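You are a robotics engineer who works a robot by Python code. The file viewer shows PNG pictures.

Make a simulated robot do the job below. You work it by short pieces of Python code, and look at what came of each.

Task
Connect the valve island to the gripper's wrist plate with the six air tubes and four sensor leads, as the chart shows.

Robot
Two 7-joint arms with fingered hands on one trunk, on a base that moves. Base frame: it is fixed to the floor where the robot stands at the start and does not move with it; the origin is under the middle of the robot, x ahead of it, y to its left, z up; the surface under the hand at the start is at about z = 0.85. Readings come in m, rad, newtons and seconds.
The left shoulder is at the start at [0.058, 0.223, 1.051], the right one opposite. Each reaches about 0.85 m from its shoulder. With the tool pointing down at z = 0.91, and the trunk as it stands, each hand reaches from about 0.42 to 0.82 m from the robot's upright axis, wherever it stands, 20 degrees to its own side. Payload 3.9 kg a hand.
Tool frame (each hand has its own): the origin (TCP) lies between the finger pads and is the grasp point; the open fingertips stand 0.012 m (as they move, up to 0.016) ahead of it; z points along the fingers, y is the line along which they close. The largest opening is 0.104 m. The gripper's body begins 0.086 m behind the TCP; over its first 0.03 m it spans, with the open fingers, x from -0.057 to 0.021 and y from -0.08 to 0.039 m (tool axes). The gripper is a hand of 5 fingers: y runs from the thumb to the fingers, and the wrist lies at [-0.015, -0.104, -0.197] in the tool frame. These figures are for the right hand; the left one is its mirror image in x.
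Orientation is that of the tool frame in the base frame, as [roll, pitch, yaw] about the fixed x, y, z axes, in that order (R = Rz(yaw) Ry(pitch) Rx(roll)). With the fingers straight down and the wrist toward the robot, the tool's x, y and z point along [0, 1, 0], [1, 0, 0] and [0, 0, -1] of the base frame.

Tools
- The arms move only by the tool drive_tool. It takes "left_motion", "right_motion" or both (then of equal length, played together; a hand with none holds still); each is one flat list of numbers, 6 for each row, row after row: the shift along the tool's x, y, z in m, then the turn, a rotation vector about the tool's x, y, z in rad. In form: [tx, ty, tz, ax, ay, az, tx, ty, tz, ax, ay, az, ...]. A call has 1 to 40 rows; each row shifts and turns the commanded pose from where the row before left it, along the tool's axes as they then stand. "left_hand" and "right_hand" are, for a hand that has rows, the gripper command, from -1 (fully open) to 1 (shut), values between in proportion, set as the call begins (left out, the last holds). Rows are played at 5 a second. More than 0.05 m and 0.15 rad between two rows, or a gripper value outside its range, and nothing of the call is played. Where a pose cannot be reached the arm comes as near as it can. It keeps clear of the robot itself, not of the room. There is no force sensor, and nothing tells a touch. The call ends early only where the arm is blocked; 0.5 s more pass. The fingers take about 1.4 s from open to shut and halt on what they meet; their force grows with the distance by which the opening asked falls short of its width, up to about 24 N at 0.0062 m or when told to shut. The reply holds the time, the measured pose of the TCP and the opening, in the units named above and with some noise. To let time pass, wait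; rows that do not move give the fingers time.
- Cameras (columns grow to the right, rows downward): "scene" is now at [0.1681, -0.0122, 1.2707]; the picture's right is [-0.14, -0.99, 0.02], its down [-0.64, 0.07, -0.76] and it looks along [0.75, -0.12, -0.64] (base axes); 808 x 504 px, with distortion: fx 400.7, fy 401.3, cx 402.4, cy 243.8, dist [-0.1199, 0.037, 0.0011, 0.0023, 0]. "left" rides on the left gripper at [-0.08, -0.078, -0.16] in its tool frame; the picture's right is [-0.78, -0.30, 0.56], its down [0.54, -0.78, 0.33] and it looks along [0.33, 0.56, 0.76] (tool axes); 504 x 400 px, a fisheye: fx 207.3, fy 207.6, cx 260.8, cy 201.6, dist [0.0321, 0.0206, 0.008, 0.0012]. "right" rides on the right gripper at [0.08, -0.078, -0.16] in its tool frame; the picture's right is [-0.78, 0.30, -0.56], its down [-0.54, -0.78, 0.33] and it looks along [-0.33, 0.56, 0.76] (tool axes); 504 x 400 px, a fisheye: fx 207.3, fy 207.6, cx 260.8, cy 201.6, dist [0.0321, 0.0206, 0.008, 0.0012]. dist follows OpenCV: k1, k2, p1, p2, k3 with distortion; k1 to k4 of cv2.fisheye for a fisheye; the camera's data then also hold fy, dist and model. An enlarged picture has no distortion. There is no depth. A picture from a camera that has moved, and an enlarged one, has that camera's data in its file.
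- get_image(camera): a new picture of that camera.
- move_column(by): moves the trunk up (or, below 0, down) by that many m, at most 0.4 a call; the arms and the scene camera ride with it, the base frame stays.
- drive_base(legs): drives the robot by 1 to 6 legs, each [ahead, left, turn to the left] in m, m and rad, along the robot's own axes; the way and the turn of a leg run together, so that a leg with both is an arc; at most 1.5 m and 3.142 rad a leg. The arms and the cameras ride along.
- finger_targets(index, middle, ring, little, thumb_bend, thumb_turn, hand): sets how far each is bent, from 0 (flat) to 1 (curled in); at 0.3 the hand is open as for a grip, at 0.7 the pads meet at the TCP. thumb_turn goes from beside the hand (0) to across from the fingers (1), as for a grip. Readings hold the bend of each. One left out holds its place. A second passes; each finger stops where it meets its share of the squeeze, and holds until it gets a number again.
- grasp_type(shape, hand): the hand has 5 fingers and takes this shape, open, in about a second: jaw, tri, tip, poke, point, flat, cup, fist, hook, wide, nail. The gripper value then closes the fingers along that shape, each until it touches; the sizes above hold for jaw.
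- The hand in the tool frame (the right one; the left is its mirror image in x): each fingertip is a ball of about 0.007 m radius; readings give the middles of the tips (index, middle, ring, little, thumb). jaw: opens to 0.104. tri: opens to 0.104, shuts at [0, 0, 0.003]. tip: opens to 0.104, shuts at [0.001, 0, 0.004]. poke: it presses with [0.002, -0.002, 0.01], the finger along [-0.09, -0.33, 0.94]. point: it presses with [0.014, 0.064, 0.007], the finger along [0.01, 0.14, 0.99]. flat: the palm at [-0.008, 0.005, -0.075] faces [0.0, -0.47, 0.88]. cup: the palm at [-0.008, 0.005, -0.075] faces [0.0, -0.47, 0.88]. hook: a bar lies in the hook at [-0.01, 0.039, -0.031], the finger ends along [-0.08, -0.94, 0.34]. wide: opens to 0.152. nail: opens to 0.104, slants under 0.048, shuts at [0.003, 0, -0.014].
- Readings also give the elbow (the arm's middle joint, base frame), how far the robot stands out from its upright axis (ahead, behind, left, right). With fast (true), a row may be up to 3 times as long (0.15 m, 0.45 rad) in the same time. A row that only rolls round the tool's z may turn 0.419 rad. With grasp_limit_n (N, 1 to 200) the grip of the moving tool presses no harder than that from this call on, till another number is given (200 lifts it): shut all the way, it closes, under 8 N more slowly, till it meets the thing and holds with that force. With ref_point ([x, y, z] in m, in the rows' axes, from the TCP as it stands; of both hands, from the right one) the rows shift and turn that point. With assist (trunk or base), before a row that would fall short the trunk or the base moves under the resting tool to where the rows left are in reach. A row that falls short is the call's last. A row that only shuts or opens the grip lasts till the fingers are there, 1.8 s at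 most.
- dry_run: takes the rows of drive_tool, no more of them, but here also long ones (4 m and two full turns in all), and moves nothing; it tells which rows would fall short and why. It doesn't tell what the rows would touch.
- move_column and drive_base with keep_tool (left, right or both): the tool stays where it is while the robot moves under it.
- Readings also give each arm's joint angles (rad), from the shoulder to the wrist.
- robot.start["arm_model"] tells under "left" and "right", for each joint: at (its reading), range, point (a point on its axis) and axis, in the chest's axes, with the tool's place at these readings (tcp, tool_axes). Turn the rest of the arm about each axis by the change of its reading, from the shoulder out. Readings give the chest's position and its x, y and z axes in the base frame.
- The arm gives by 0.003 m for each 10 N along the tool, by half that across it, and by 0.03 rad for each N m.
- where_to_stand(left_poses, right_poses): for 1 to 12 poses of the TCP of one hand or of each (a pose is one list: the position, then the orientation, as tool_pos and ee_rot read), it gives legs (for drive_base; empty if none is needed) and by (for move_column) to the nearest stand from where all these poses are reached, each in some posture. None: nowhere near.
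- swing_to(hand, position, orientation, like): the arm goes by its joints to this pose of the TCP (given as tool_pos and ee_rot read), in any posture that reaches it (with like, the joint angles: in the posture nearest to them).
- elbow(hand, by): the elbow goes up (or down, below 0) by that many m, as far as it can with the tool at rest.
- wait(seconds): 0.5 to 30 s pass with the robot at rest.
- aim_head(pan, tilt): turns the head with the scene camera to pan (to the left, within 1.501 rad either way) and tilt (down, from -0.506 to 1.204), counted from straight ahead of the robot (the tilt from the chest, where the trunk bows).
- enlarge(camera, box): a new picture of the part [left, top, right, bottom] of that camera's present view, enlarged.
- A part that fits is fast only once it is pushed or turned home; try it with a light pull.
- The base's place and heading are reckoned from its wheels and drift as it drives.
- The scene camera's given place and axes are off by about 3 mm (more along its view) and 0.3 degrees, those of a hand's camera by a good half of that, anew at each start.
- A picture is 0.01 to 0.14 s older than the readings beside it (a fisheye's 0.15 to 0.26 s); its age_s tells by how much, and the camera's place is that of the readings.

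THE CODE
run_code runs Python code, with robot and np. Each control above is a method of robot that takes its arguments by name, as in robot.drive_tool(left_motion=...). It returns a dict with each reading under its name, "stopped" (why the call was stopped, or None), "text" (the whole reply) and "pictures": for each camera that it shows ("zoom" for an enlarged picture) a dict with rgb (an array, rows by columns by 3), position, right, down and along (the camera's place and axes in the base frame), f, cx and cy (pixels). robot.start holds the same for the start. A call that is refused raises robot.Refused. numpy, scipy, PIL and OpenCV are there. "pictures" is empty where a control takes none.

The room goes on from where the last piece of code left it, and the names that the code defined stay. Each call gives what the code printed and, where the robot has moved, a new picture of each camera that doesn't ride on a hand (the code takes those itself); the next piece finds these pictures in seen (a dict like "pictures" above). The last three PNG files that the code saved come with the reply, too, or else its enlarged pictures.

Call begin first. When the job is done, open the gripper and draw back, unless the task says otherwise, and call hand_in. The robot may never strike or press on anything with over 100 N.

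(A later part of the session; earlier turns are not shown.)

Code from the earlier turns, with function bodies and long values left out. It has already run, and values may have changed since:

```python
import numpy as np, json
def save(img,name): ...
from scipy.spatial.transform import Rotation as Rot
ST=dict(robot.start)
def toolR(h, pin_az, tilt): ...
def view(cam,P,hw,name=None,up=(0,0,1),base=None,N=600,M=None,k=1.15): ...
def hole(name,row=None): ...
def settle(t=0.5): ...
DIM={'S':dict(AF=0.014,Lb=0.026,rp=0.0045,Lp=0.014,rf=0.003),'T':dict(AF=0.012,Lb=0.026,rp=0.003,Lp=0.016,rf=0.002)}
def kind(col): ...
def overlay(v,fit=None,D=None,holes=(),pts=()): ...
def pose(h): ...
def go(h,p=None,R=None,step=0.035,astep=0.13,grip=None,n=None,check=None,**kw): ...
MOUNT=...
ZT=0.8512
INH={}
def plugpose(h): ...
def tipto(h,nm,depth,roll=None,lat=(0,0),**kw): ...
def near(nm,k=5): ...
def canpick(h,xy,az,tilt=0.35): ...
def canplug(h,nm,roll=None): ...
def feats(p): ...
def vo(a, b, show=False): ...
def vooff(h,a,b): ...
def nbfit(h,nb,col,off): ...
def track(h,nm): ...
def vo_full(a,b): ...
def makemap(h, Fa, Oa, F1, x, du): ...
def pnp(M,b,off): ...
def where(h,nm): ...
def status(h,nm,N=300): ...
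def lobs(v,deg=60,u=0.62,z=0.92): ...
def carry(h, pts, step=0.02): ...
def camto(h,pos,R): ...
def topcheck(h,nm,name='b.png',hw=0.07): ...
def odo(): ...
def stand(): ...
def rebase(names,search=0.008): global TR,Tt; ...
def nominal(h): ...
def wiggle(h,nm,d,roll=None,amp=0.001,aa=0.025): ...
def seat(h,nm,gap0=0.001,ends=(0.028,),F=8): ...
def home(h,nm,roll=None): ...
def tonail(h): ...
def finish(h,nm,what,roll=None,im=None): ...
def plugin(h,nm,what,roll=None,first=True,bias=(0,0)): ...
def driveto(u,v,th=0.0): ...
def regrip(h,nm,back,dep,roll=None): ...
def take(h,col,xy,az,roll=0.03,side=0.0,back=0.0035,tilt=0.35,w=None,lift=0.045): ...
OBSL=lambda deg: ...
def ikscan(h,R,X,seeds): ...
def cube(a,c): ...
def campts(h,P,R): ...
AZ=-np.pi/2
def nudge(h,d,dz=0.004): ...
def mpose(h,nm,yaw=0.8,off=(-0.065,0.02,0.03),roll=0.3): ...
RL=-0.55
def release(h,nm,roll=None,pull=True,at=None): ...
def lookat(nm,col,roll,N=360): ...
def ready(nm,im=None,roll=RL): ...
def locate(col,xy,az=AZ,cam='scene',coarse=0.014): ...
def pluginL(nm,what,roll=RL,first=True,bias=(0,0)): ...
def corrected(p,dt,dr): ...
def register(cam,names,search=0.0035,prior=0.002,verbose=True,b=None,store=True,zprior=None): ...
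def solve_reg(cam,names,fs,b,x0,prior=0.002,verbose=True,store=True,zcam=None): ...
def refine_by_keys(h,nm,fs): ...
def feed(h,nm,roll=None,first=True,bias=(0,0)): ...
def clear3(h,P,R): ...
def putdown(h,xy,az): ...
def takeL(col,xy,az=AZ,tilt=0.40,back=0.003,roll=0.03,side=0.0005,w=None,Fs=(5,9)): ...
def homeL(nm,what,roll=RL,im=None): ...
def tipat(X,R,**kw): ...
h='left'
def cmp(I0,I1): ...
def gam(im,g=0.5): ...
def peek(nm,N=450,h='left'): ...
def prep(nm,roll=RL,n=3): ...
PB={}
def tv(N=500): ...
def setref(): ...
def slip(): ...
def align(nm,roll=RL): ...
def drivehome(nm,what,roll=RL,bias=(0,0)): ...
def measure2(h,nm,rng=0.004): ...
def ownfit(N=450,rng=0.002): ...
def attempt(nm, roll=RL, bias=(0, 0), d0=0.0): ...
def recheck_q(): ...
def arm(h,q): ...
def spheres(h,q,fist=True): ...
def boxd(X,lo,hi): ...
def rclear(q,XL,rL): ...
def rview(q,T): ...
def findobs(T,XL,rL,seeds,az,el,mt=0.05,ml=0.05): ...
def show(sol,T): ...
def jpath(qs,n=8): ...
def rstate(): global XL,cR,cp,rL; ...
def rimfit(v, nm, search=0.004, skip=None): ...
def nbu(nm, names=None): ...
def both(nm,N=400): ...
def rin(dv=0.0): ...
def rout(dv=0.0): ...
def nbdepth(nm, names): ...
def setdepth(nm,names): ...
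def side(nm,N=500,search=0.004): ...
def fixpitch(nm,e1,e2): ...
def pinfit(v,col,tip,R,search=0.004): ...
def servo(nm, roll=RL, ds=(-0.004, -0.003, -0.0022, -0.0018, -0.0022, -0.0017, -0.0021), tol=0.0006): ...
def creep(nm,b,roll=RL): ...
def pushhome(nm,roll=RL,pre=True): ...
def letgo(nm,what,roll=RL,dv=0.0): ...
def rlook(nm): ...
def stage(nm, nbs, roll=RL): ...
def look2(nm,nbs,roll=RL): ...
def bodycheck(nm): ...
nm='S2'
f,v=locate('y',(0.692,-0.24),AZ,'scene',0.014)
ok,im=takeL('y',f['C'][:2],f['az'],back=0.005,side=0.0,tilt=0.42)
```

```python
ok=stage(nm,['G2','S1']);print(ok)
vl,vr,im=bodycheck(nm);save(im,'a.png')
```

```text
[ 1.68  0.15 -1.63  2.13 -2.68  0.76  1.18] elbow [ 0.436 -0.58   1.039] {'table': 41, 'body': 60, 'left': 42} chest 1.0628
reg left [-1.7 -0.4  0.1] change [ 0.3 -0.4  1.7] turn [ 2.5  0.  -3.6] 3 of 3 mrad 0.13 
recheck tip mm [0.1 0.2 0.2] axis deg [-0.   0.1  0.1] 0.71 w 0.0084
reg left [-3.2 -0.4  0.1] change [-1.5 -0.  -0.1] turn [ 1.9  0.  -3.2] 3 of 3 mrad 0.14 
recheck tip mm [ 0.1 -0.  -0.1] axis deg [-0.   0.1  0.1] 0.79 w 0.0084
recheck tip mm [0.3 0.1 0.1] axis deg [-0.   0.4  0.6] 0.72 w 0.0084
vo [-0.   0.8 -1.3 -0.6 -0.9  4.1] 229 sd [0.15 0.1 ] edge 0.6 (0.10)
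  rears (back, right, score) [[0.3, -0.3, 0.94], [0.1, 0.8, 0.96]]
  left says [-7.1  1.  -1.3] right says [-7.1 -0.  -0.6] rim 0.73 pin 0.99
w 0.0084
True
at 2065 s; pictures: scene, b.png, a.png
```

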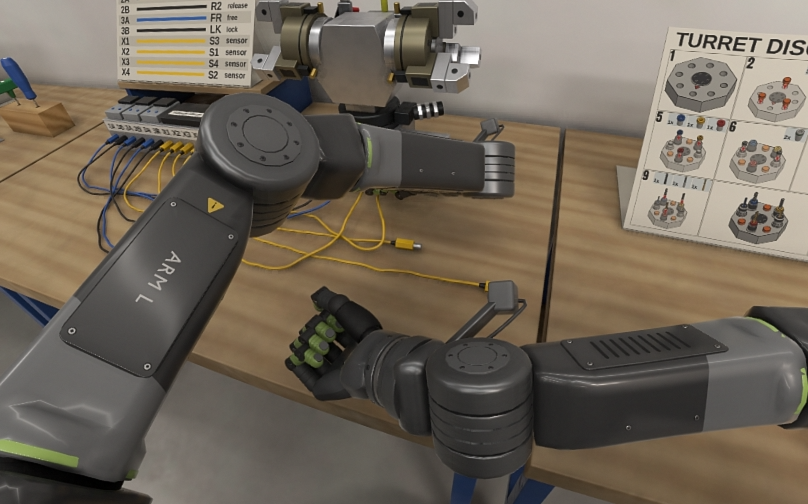

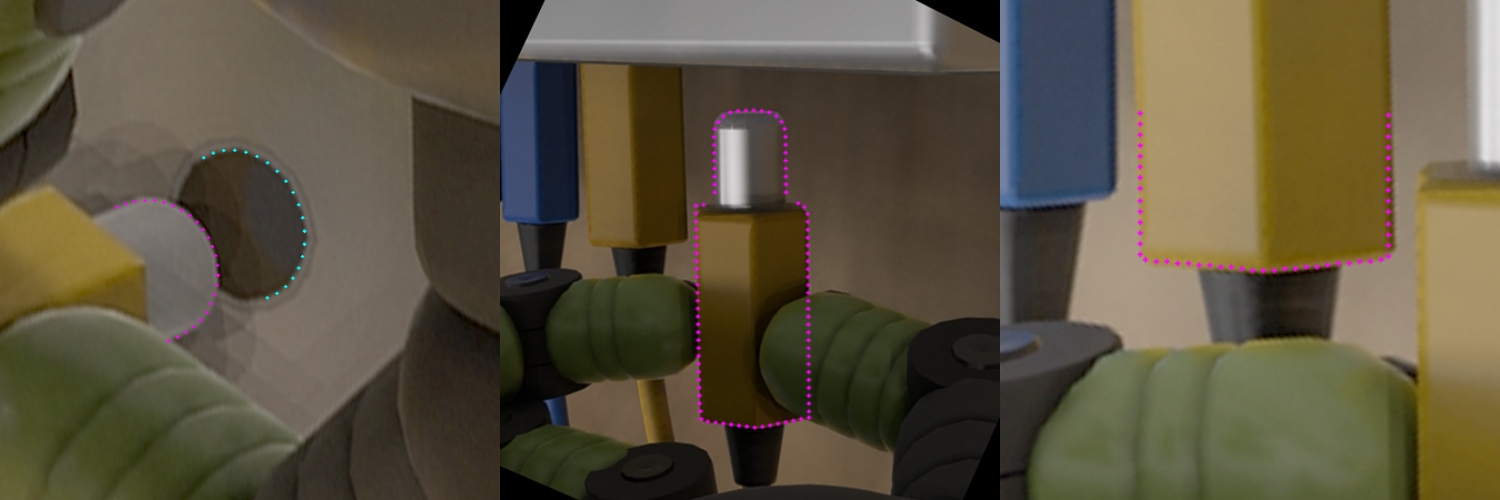

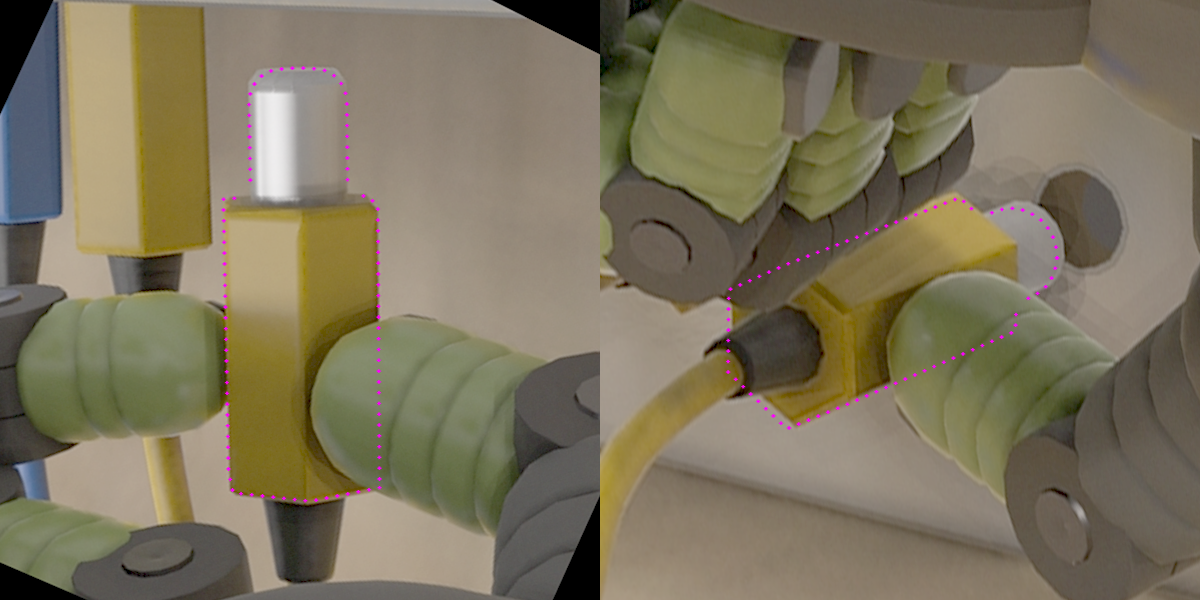

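```python
e1,e2=PB['e'];PB['dl']=(e2-e1)[1:]
b,im=servo(nm);print(b)
if b is not None:
    ok=creep(nm,b);print(ok)
    import shutil;shutil.copy('a.png','b.png')
    err,o,n=where(h,nm);s=slip()[0];dep=err[0]+PB['du']-s;print('depth',dep)
    if dep>0.005: print(pushhome(nm,pre=False))
```

```text
left says [-7.1  1.  -1.3] right says [-7.1  0.  -0.6] rim 0.73 pin 0.99
  left says [-4.4  1.  -0.4] right says [-4.4 -0.   0.4] rim 0.75 pin 0.99
  left says [-2.9  2.  -1.7] right says [-2.9  0.9 -1. ] rim 0.76 pin 1.00
  left says [-1.5  1.2 -1.3] right says [-1.5  0.2 -0.6] rim 0.78 pin 1.00
  left says [-1.3  1.5 -1. ] right says [-1.3  0.3 -0.2] rim 0.78 pin 1.00
[ 0.0011 -0.0007]
  left says [ 1.4  1.  -0.7] right says [ 1.4 -0.4  0.2] rim 0.82 pin 1.00
  cmd 0.0 hand [ 1.4  1.  -0.7] slip 0.1 left 0.0 q 0.99 w 0.0088
  cmd 1.8 hand [ 3.   1.5 -0.7] slip 0.2 left -0.6 q 0.99 w 0.0083
  cmd 3.5 hand [ 3.7  1.8 -1.1] slip 0.3 left -0.9 q 0.98 w 0.0085
  cmd 5.5 hand [ 5.6  1.7 -1.2] slip 0.5 left -1.0 q 0.98 w 0.0083
  cmd 8.0 hand [ 6.8  1.5 -1. ] slip 0.8 left -0.9 q 0.98 w 0.0083
  cmd 9.0 hand [ 7.6  1.3 -1.4] slip 1.1 left -0.8 q 0.99 w 0.008
True
depth 0.006372063290580885
  hand [10.9  0.8 -1.7] slip 1.7 left -0.8 q 0.98 depth 9.3 w 0.0073 lag 1.9 clear 44
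  hand [13.3  0.9 -1.3] slip 1.7 left -0.8 q 0.98 depth 11.6 w 0.0073 lag 2.5 clear 43
  hand [13.7  1.  -1.2] slip 1.9 left -0.5 q 0.98 depth 11.9 w 0.0073 lag 4.1 clear 42
0.012074976354131434
at 2081 s; pictures: scene, b.png, a.png
```

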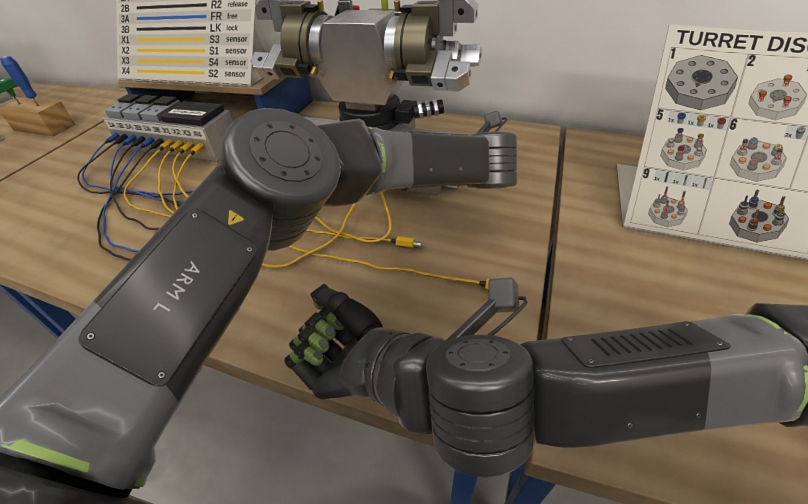

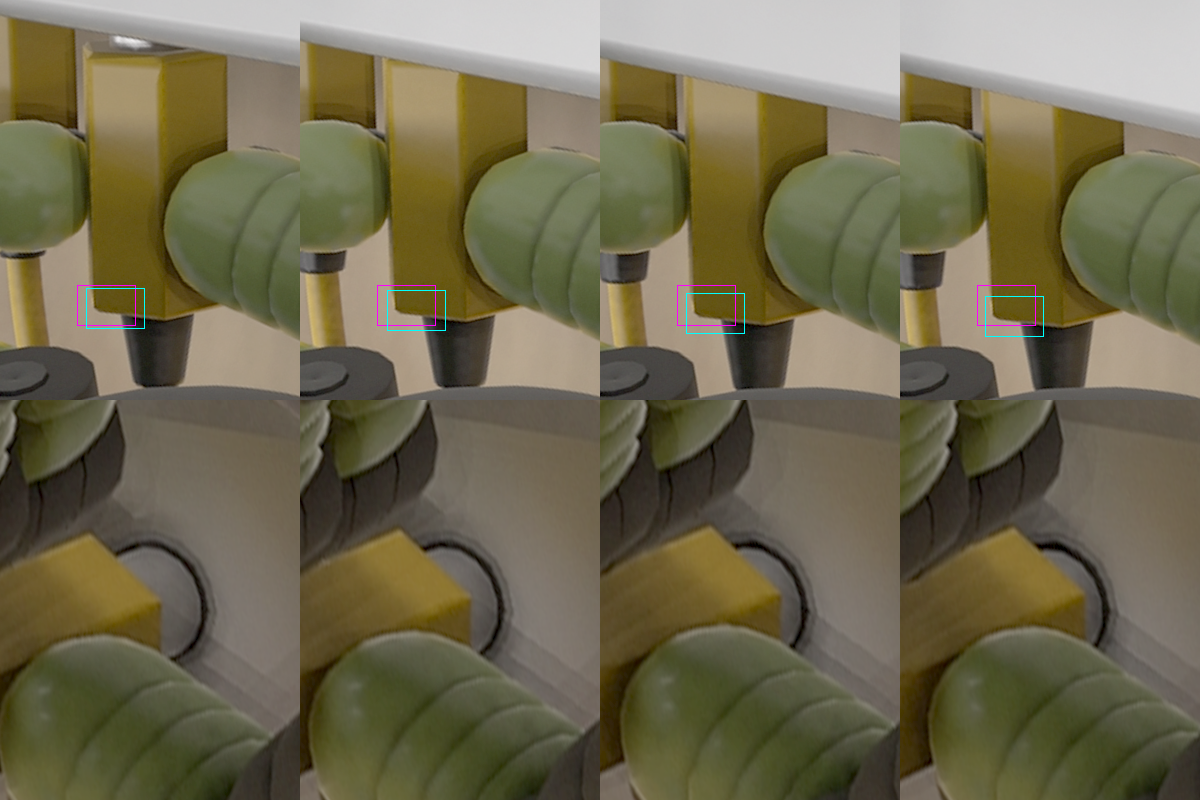

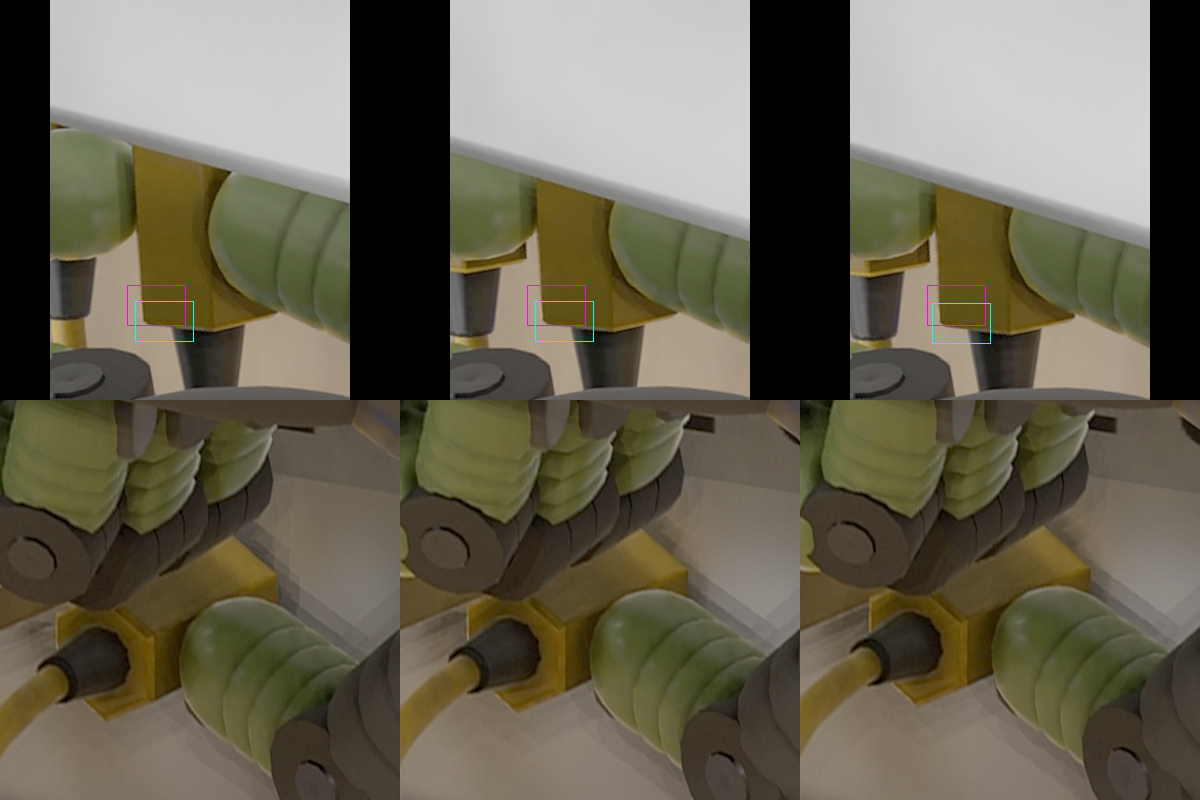

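```python
tipto(h,nm,0.019-PB['du'],RL,lat=PB['lat'],step=0.002,free=False);settle();both(nm)
letgo(nm,'y1',RL,hole(nm)[1]-hole('G1')[1])
save(view('scene',[0.63,-0.09,ZT],0.09,N=800)['rgb'],'b.png')
```

```text
!! off left [-0.0062 -0.0007  0.0012] [0.0048 0.0008 0.0052]
  hand [13.9  1.3 -1.1] slip 2.1 left -0.4 q 0.98 depth 11.8 w 0.0073 lag 4.9 clear 42
[ 1.98  1.22 -1.4   1.9  -0.69  1.08 -0.38] elbow [ 0.234 -0.853  1.097] {} chest 1.0672
at 2101 s; pictures: scene, a.png, b.png
```

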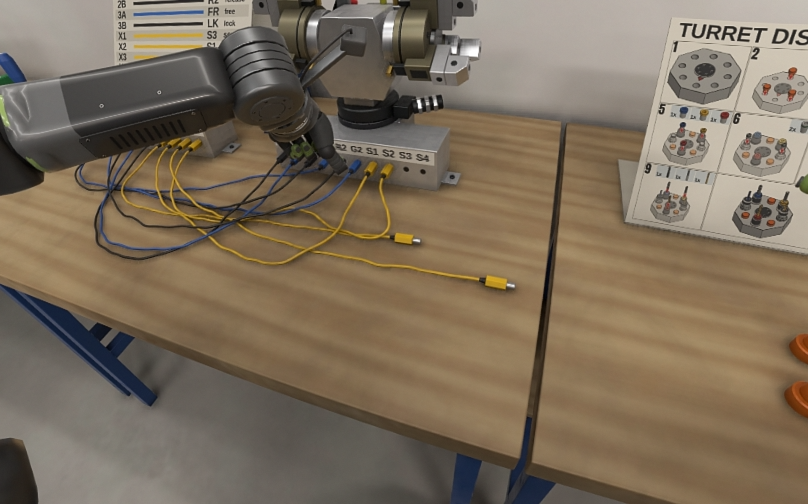

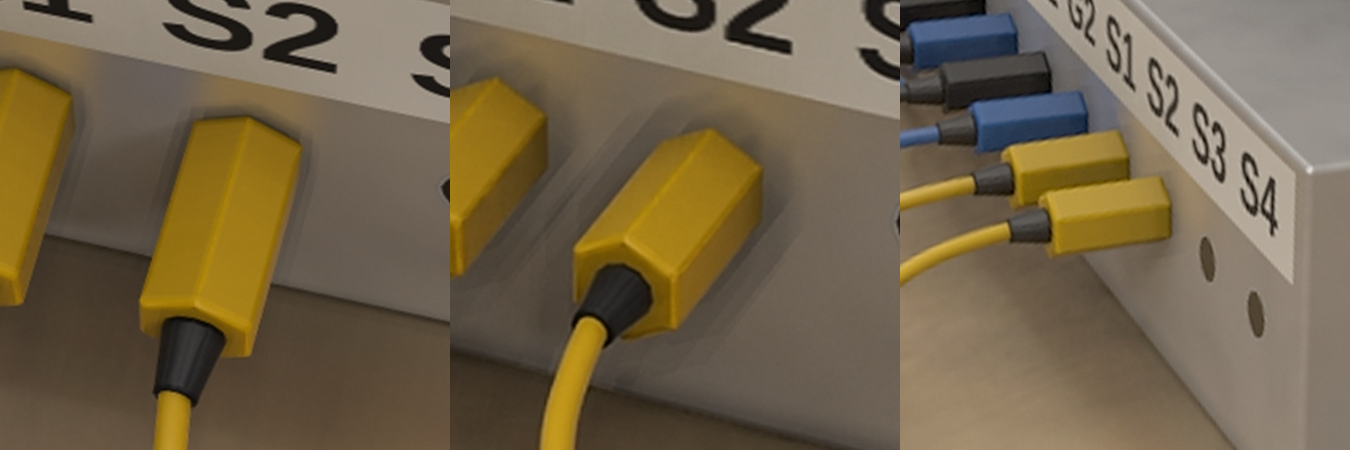

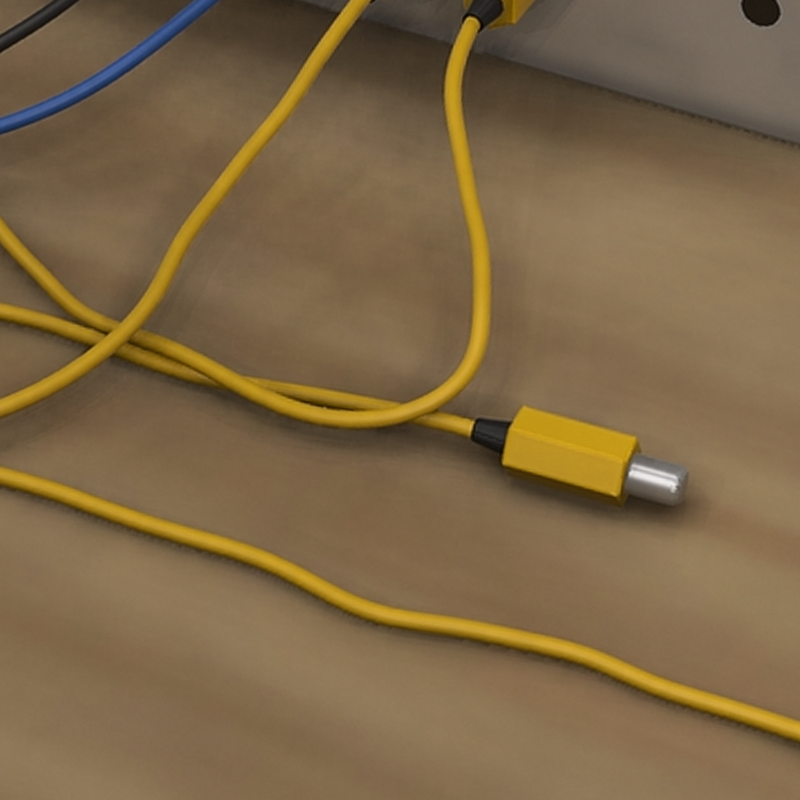

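```python
nm='S3'
go('left',[0.55,0.03,0.99],toolR('left',-1.4,0.35))
driveto(0.058,-0.358);rebase(['S3','S4'])
f,v=locate('y',(0.624,-0.134),np.radians(-86),'scene',0.012)
ok,im=takeL('y',f['C'][:2],f['az'],back=0.004,side=0.0,tilt=0.38)
print(ok,ST['left_grip_width']);save(im,'a.png');rstate()
if ok and carry('left',[(0.63,-0.18,0.895,-1.45),(0.655,-0.15,0.91,-0.9)],step=0.012):
    print(ST['left_grip_width']);ready(nm,im,RL)
```

```text
stand [ 0.058  -0.3626 -0.0015] fix [-0.1  5.8 -0. ] 0.0004
rebase [-0.   0.4  0.5] ['S3', 'S4'] rms 0.01 stand [ 0.0581 -0.3626 -0.001 ]
rebase [0.  0.  0.3] ['S3', 'S4'] rms 0.01 stand [ 0.0581 -0.3628 -0.0007]
located [ 0.6237 -0.1347  0.8582] -85.9 0.95
hover [ 0.6244 -0.1371  0.8582] [-84.2   0.1  -0.1] 0.84 w 0.0212
down [ 0.6245 -0.1359  0.8582] [-85.    0.    0.1] 0.89 [-0.0005  0.0003 -0.0011] [-0.0034, 0.0176, -0.0126] [-0.002, -0.019, -0.0144]
pinch [0.01, 0.0099, 0.0099] [-0.0037, 0.012, -0.0132] [-0.003, -0.0133, -0.0149]
True 0.0099
[ 2.    1.21 -1.39  1.89 -0.69  1.1  -0.36] elbow [ 0.24  -0.884  1.09 ] {} chest 1.0581
0.0099
{'hub': 144, 'flange': 214, 'jaw': 101, 'gland': 172, 'plate': 182} every row is in reach
reg left [-1.8  1.2 -2.7] change [ 0.6 -0.6 -1.5] turn [ 0.   0.  -0.4] 2 of 2 mrad 0.16 
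reg scene [ 0.2  0.  -1.7] change [-0.   0.1 -0.1] turn [ 0.  0. -0.] 2 of 2 mrad 0.08 
offs {'left': array([-1.8,  1.2, -2.7]), 'scene': array([ 0.2,  0. , -1.7])}
resid [0.0001 0.0001] in hand [-0.0061 -0.002  -0.0114] was [-0.005  -0.0016 -0.0088] turn [ 1.3  8.1 -2.3] [0.79, 0.44, 0.64]
every row is in reach
[({'hub': 177, 'flange': 204, 'jaw': 66, 'gland': 108, 'plate': 107}, array([-0.272, -0.237])), ({'hub': 175, 'flange': 202, 'jaw': 64, 'gland': 106, 'plate': 107}, array([-0.272, -0.237]))]
at 2123 s; pictures: scene, a.png
```

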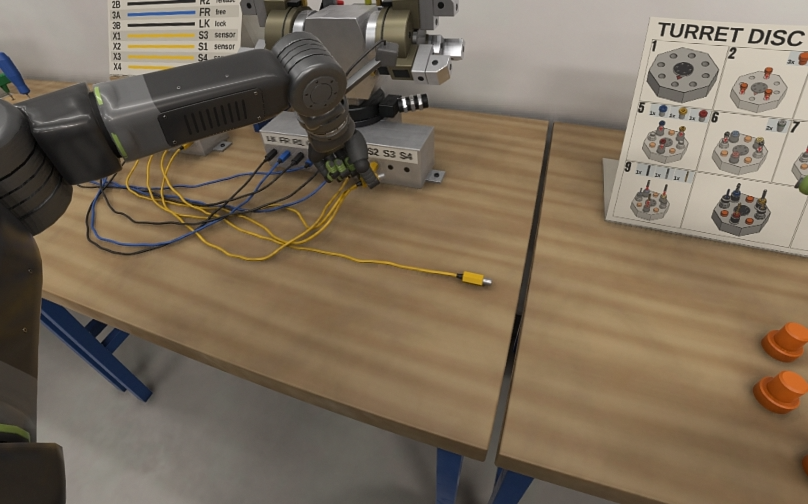

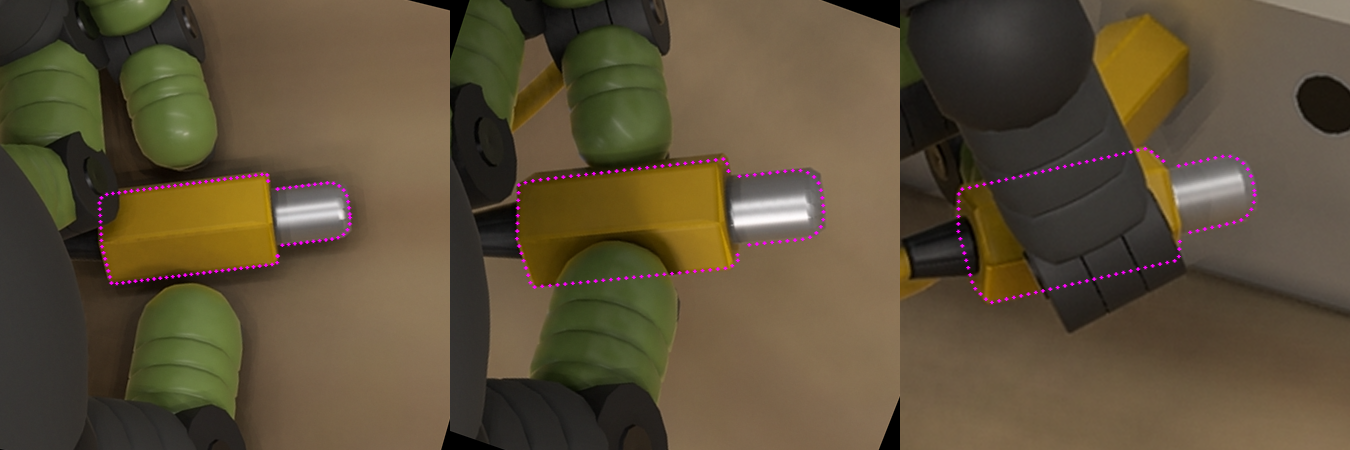

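```python
ok=stage(nm,['S1','S2']);print(ok)
vl,vr,im=bodycheck(nm);save(im,'a.png')
```

```text
[ 1.71  0.14 -1.64  2.13 -2.68  0.77  1.2 ] elbow [ 0.44  -0.609  1.04 ] {'table': 39, 'body': 61, 'left': 37} chest 1.0565
reg left [-2.2 -0.1 -3.4] change [-0.4 -1.3 -0.7] turn [ 1.5  0.  -0.9] 2 of 2 mrad 0.11 
recheck tip mm [0.  0.1 0.1] axis deg [-0.   0.6  0.9] 0.76 w 0.0088
  key [-0.1  0.  -0.7  2.8 -0.9 -0.2] 296 0.06
  key [ 0.1 -0.   0.2  0.7  1.6 -1.1] 412 0.03
  by keys -> [-2.2 -0.1 -3.4]
reg left [-2.5  0.2 -3.6] change [-0.3  0.3 -0.2] turn [-0.2 -0.  -0.8] 2 of 2 mrad 0.05 
  key [ 0.1 -0.   0.2  1.2  3.   0.6] 281 0.06
  key [ 0.2 -0.   0.3  0.1  3.5 -0.5] 364 0.09
  by keys -> [-2.5 -0.  -3.4]
recheck tip mm [-0.3 -0.1 -0. ] axis deg [-0.  -0.1 -0.2] 0.79 w 0.0088
recheck tip mm [-0.   0.   0.1] axis deg [-0.   0.6  0.9] 0.71 w 0.0088
vo [-0.   0.7  1.3  1.1  1.9 -3.1] 218 sd [0.13 0.11] edge -0.8 (0.17)
  rears (back, right, score) [[-0.4, 0.6, 0.92], [-0.6, 0.5, 0.79]]
  left says [-7.4  1.   1.5] right says [-7.4  1.3  1.8] rim 0.75 pin 1.00
w 0.0088
True
at 2145 s; pictures: scene, b.png, a.png
```

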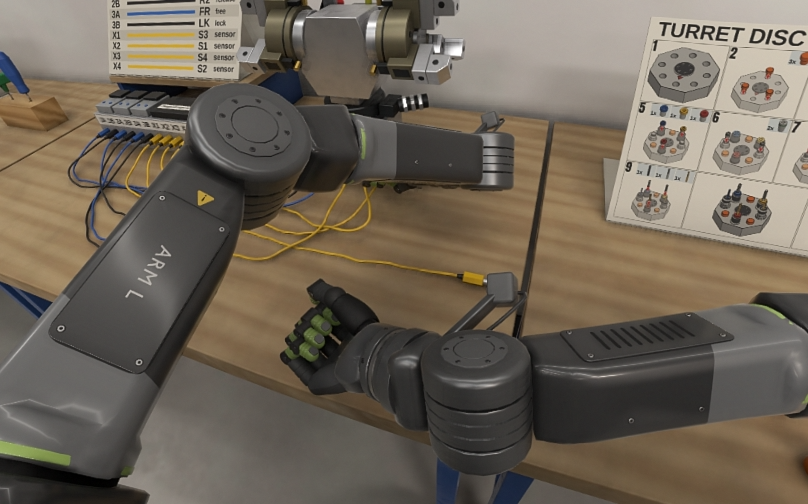

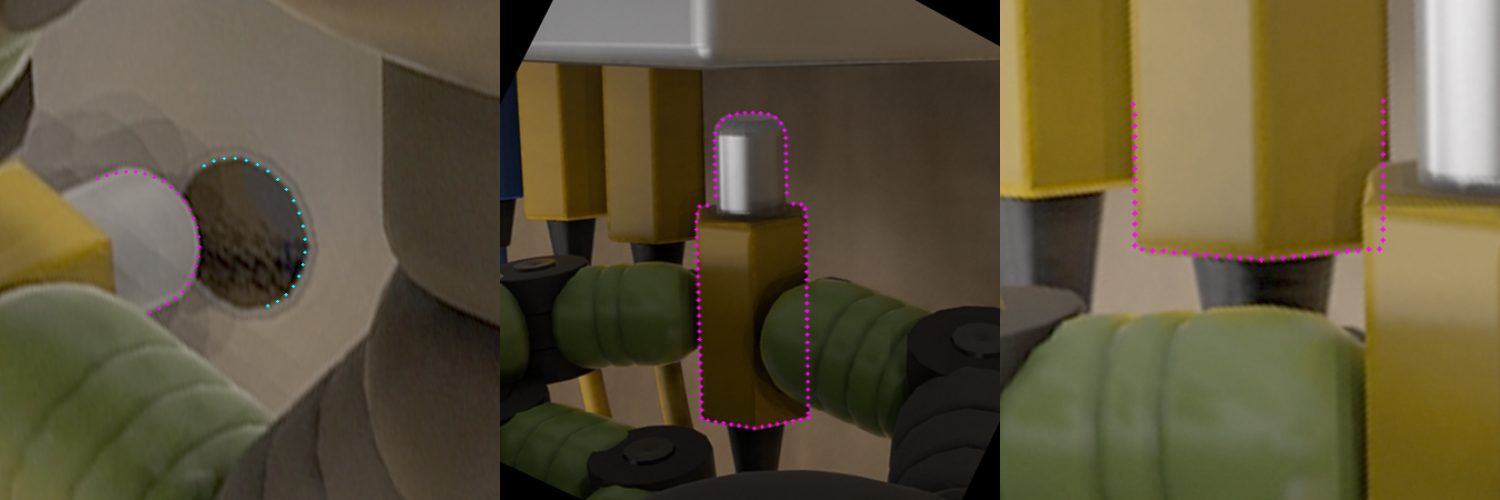

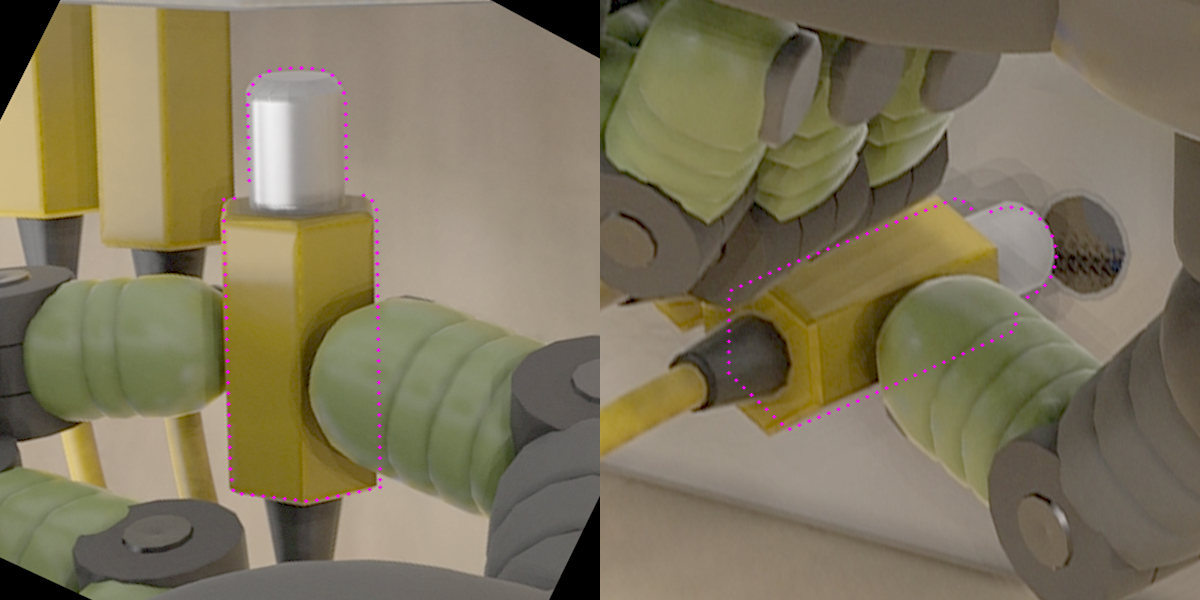

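```python
def fixrear(de):
    h='left';P,R=pose(h);pp=plugpose(h);a=pp['R'][:,0];e=P+R@MOUNT[h][0]-pp['tip'];e-=a*(a@e);e/=np.linalg.norm(e);D=DIM[kind(pp['col'])];L=D['Lb']+D['Lp']
    M=Rot.from_rotvec(-np.cross(a,e)*de/L).as_matrix();G=pp['tip'];INH[h]=(R.T@(G+M@(pp['C']-G)-P),R.T@M@pp['R']);print(INH[h][0],'tilt',INH[h][1][2,0])
fixrear(-0.003)
tipto(h,nm,-0.012,RL,step=0.004,astep=0.04,free=False);rlook(nm);PB['dl']=(0,0)
ok=look2(nm,['S1','S2']);print(ok)
vl,vr,im=bodycheck(nm);save(im,'a.png')
```

```text
[-0.0066 -0.0019 -0.0095] tilt 0.16766898976052153
reg left [-1.8  0.7 -1.2] change [0.6 0.8 2.2] turn [ 0.8  0.  -1.3] 2 of 2 mrad 0.1 
recheck tip mm [-1.2 -0.3  0.2] axis deg [-0.  -0.3 -0.5] 0.71 w 0.0088
  key [ 0.5  0.1 -0.6  1.5  3.3  0.3] 358 0.08
  by keys -> [-1.7  1.4 -1.6]
reg left [-0.5  1.2 -1.4] change [ 1.2 -0.1  0.3] turn [ 0.6  0.  -2.1] 2 of 2 mrad 0.13 
  key [-0.   0.  -0.6  5.2  5.5  1.1] 265 0.1
  key [ 0.1 -0.4 -0.9  5.3  1.2  2.1] 338 0.06
  by keys -> [-0.5  1.2 -1.4]
recheck tip mm [-0.6 -0.2  0. ] axis deg [-0.  -0.3 -0.4] 0.8 w 0.0088
recheck tip mm [-0.4 -0.1  0.1] axis deg [-0.   0.4  0.5] 0.67 w 0.0088
vo [ 0.  -0.1 -0.4 -4.  -4.   2.9] 178 sd [0.18 0.12] edge -1.4 (0.23)
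  rears (back, right, score) [[-0.1, 0.8, 0.84], [-0.3, 0.6, 0.91]]
  left says [-7.1 -0.5 -0.9] right says [-7.1 -1.3 -0.1] rim 0.74 pin 0.97
w 0.0088
True
at 2152 s; pictures: scene, b.png, a.png
```

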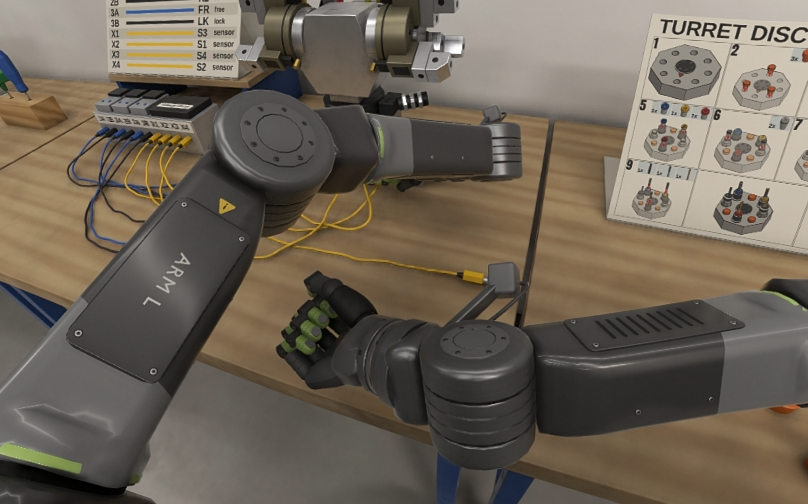

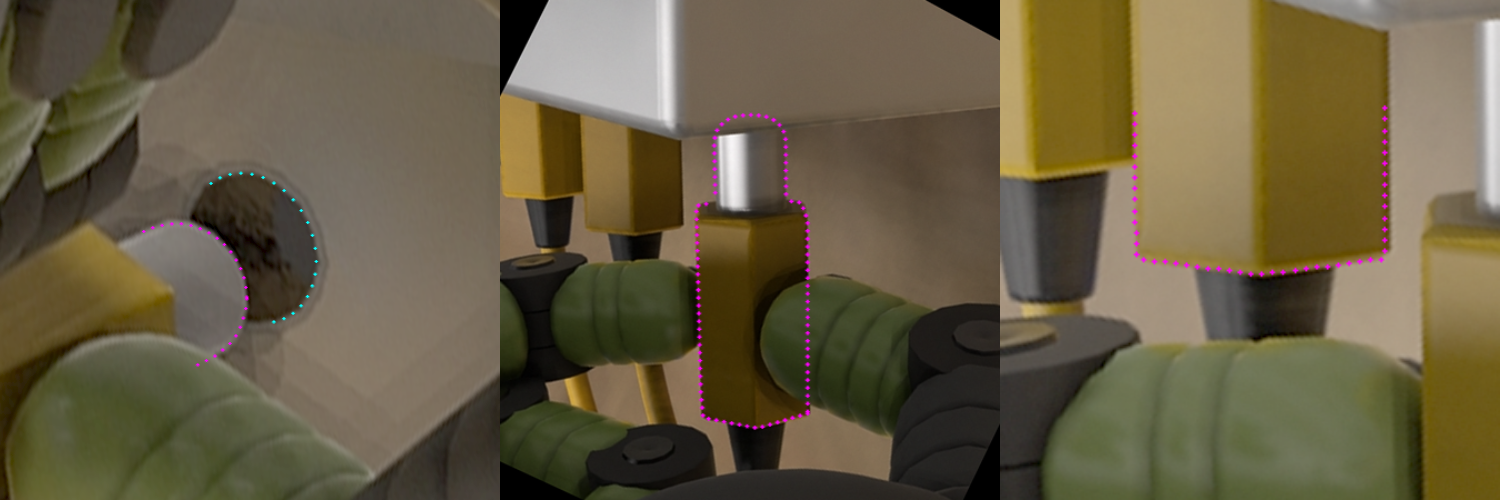

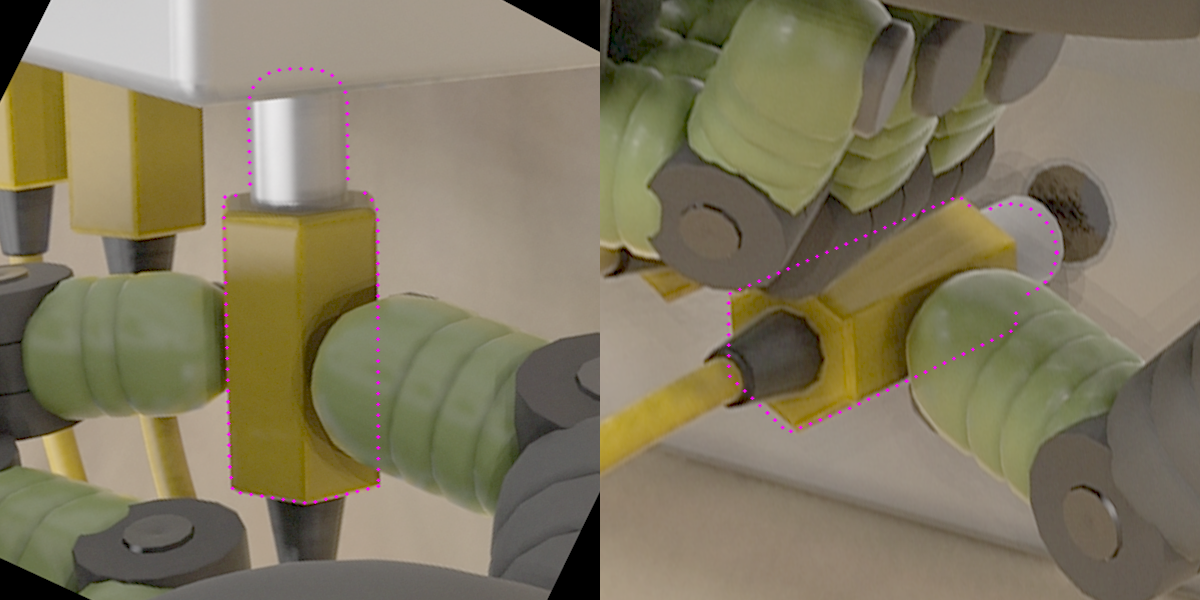

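```python
def enter(nm):
    e1,e2=PB['e'];PB['dl']=(e2-e1)[1:]
    b,im=servo(nm);print(b)
    if b is None: return
    ok=creep(nm,b);print(ok);shutil.copy('a.png','b.png')
    err,o,n=where(h,nm);s=slip()[0];dep=err[0]+PB['du']-s;print('depth',dep)
    if dep>0.005: print(pushhome(nm,pre=False))
enter(nm)
```

```text
left says [-7.1 -0.5 -1. ] right says [-7.1 -1.3 -0.1] rim 0.73 pin 0.97
  left says [-4.5  0.5 -1.4] right says [-4.5 -0.3 -0.6] rim 0.74 pin 0.95
  left says [-3.3  0.9 -1.9] right says [-3.3  0.2 -1.1] rim 0.74 pin 0.96
  left says [-2.5  0.3 -1.5] right says [-2.5 -0.5 -0.7] rim 0.76 pin 0.96
  left says [-1.7  1.5 -1. ] right says [-1.7  0.8 -0.2] rim 0.77 pin 0.95
  left says [-2.6  1.  -0.6] right says [-2.6  0.3  0.1] rim 0.77 pin 0.95
[ 0.0007 -0.0008]
  left says [-1.   0.5 -0.1] right says [-1.  -0.1  0.7] rim 0.74 pin 0.97
  cmd 0.0 hand [-1.   0.5 -0.1] slip 0.0 left 0.0 q 1.00 w 0.0088
  cmd 1.8 hand [ 1.2  0.2 -0.8] slip 0.0 left 0.0 q 1.00 w 0.0088
  cmd 3.5 hand [ 2.6  0.8 -0.1] slip 0.0 left 0.3 q 0.97 w 0.0088
  cmd 5.5 hand [ 4.5  0.9 -0.7] slip 0.7 left 0.2 q 0.95 w 0.0077
  cmd 8.0 hand [6.3 0.9 0.1] slip 0.5 left 0.3 q 0.94 w 0.0073
  cmd 9.0 hand [ 7.6 -0.1  0.2] slip 1.2 left -0.1 q 0.94 w 0.0075
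True
depth 0.0065460383960851114
  hand [10.   0.3 -0.1] slip 1.4 left 0.2 q 0.94 depth 8.7 w 0.0057 lag 3.2 clear 62
  hand [14.2 -0.3  0.2] slip 1.6 left 0.4 q 0.94 depth 12.7 w 0.0056 lag 2.0 clear 62
  hand [14.7 -0.1 -0.1] slip 1.7 left 0.3 q 0.95 depth 13.1 w 0.0056 lag 3.5 clear 62
0.012848925988894217
at 2169 s; pictures: scene, b.png, a.png
```

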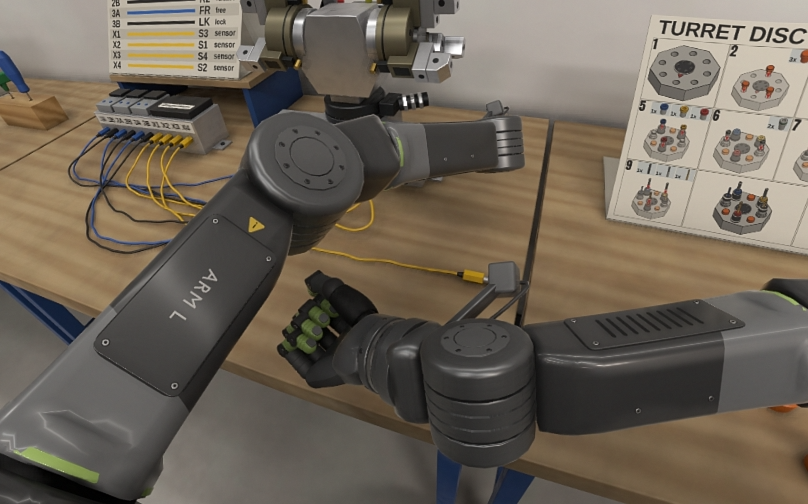

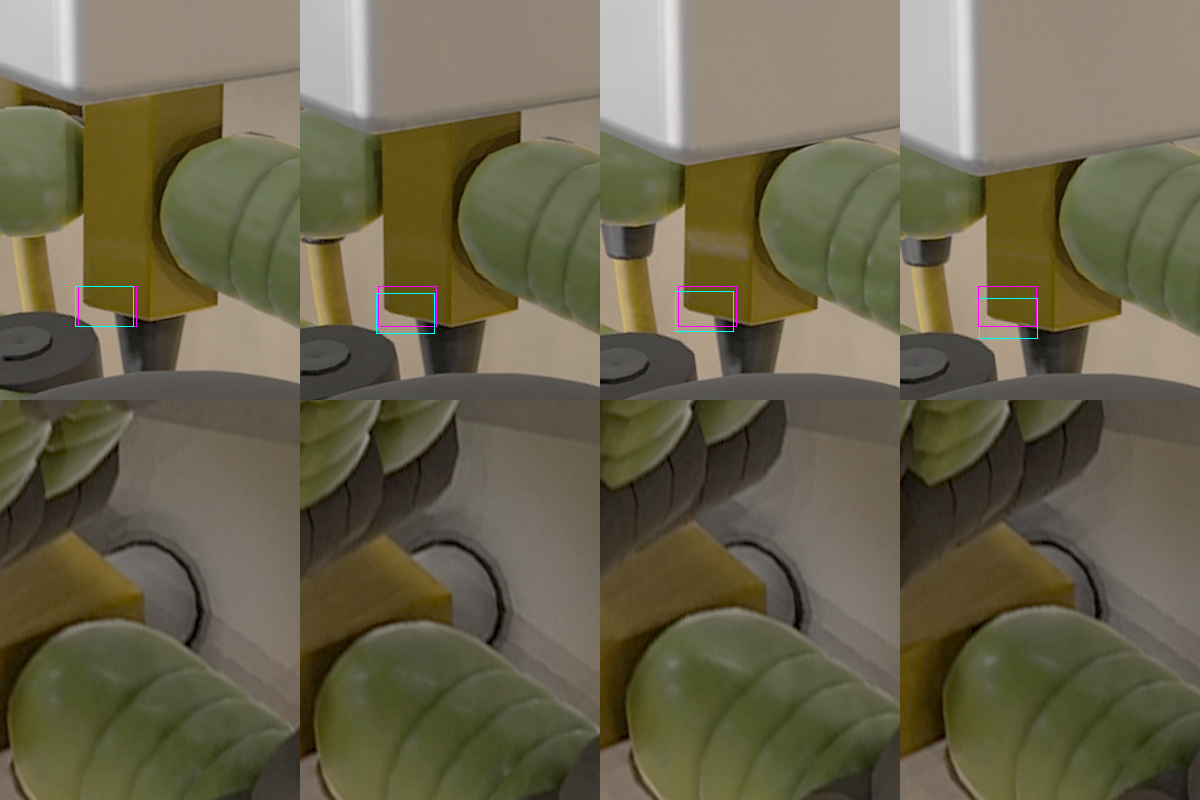

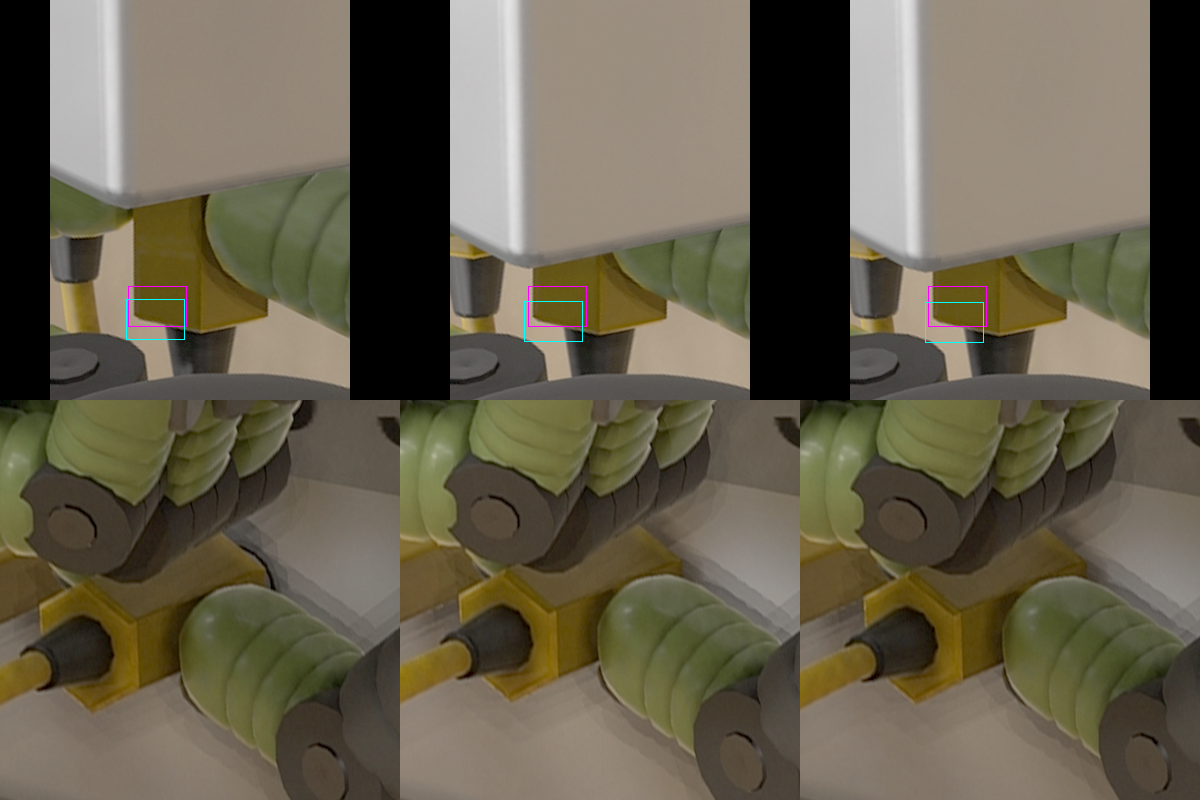

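```python
rstate()
tipto(h,nm,0.019-PB['du'],RL,lat=PB['lat'],step=0.002,free=False);settle();both(nm)
letgo(nm,'y2',RL,hole(nm)[1]-hole('G1')[1]);shutil.copy('a.png','b.png')
nm='S4'
go('left',[0.55,0.0,0.99],toolR('left',-1.4,0.35))
driveto(0.062,-0.385);rebase(['S4'])
f,v=locate('y',(0.576,-0.29),AZ,'scene',0.014)
print(canpick('left',f['C'][:2],f['az'],0.42));save(overlay(v,f),'a.png');Y3=f
```

```text
[ 1.73  0.14 -1.64  2.13 -2.67  0.77  1.21] elbow [ 0.438 -0.61   1.043] {'table': 40, 'body': 59, 'left': 5} chest 1.0541
  hand [14.1 -1.5 -0.3] slip 1.9 left 0.3 q 0.96 depth 12.3 w 0.0059 lag 5.1 clear 64
[ 1.98  1.23 -1.39  1.92 -0.7   1.08 -0.35] elbow [ 0.236 -0.886  1.091] {} chest 1.062
stand [ 0.0601 -0.3877  0.0033] fix [ 1.2 -0.  -0. ] -0.0015
rebase [-0.   0.3 -0. ] ['S4'] rms 0.0 stand [ 0.0601 -0.3873  0.0033]
rebase [ 0.1  0.  -0. ] ['S4'] rms 0.0 stand [ 0.0602 -0.3873  0.0033]
located [ 0.5771 -0.2793  0.8582] -89.6 0.94
every row is in reach
at 2193 s; pictures: scene, b.png, a.png
```

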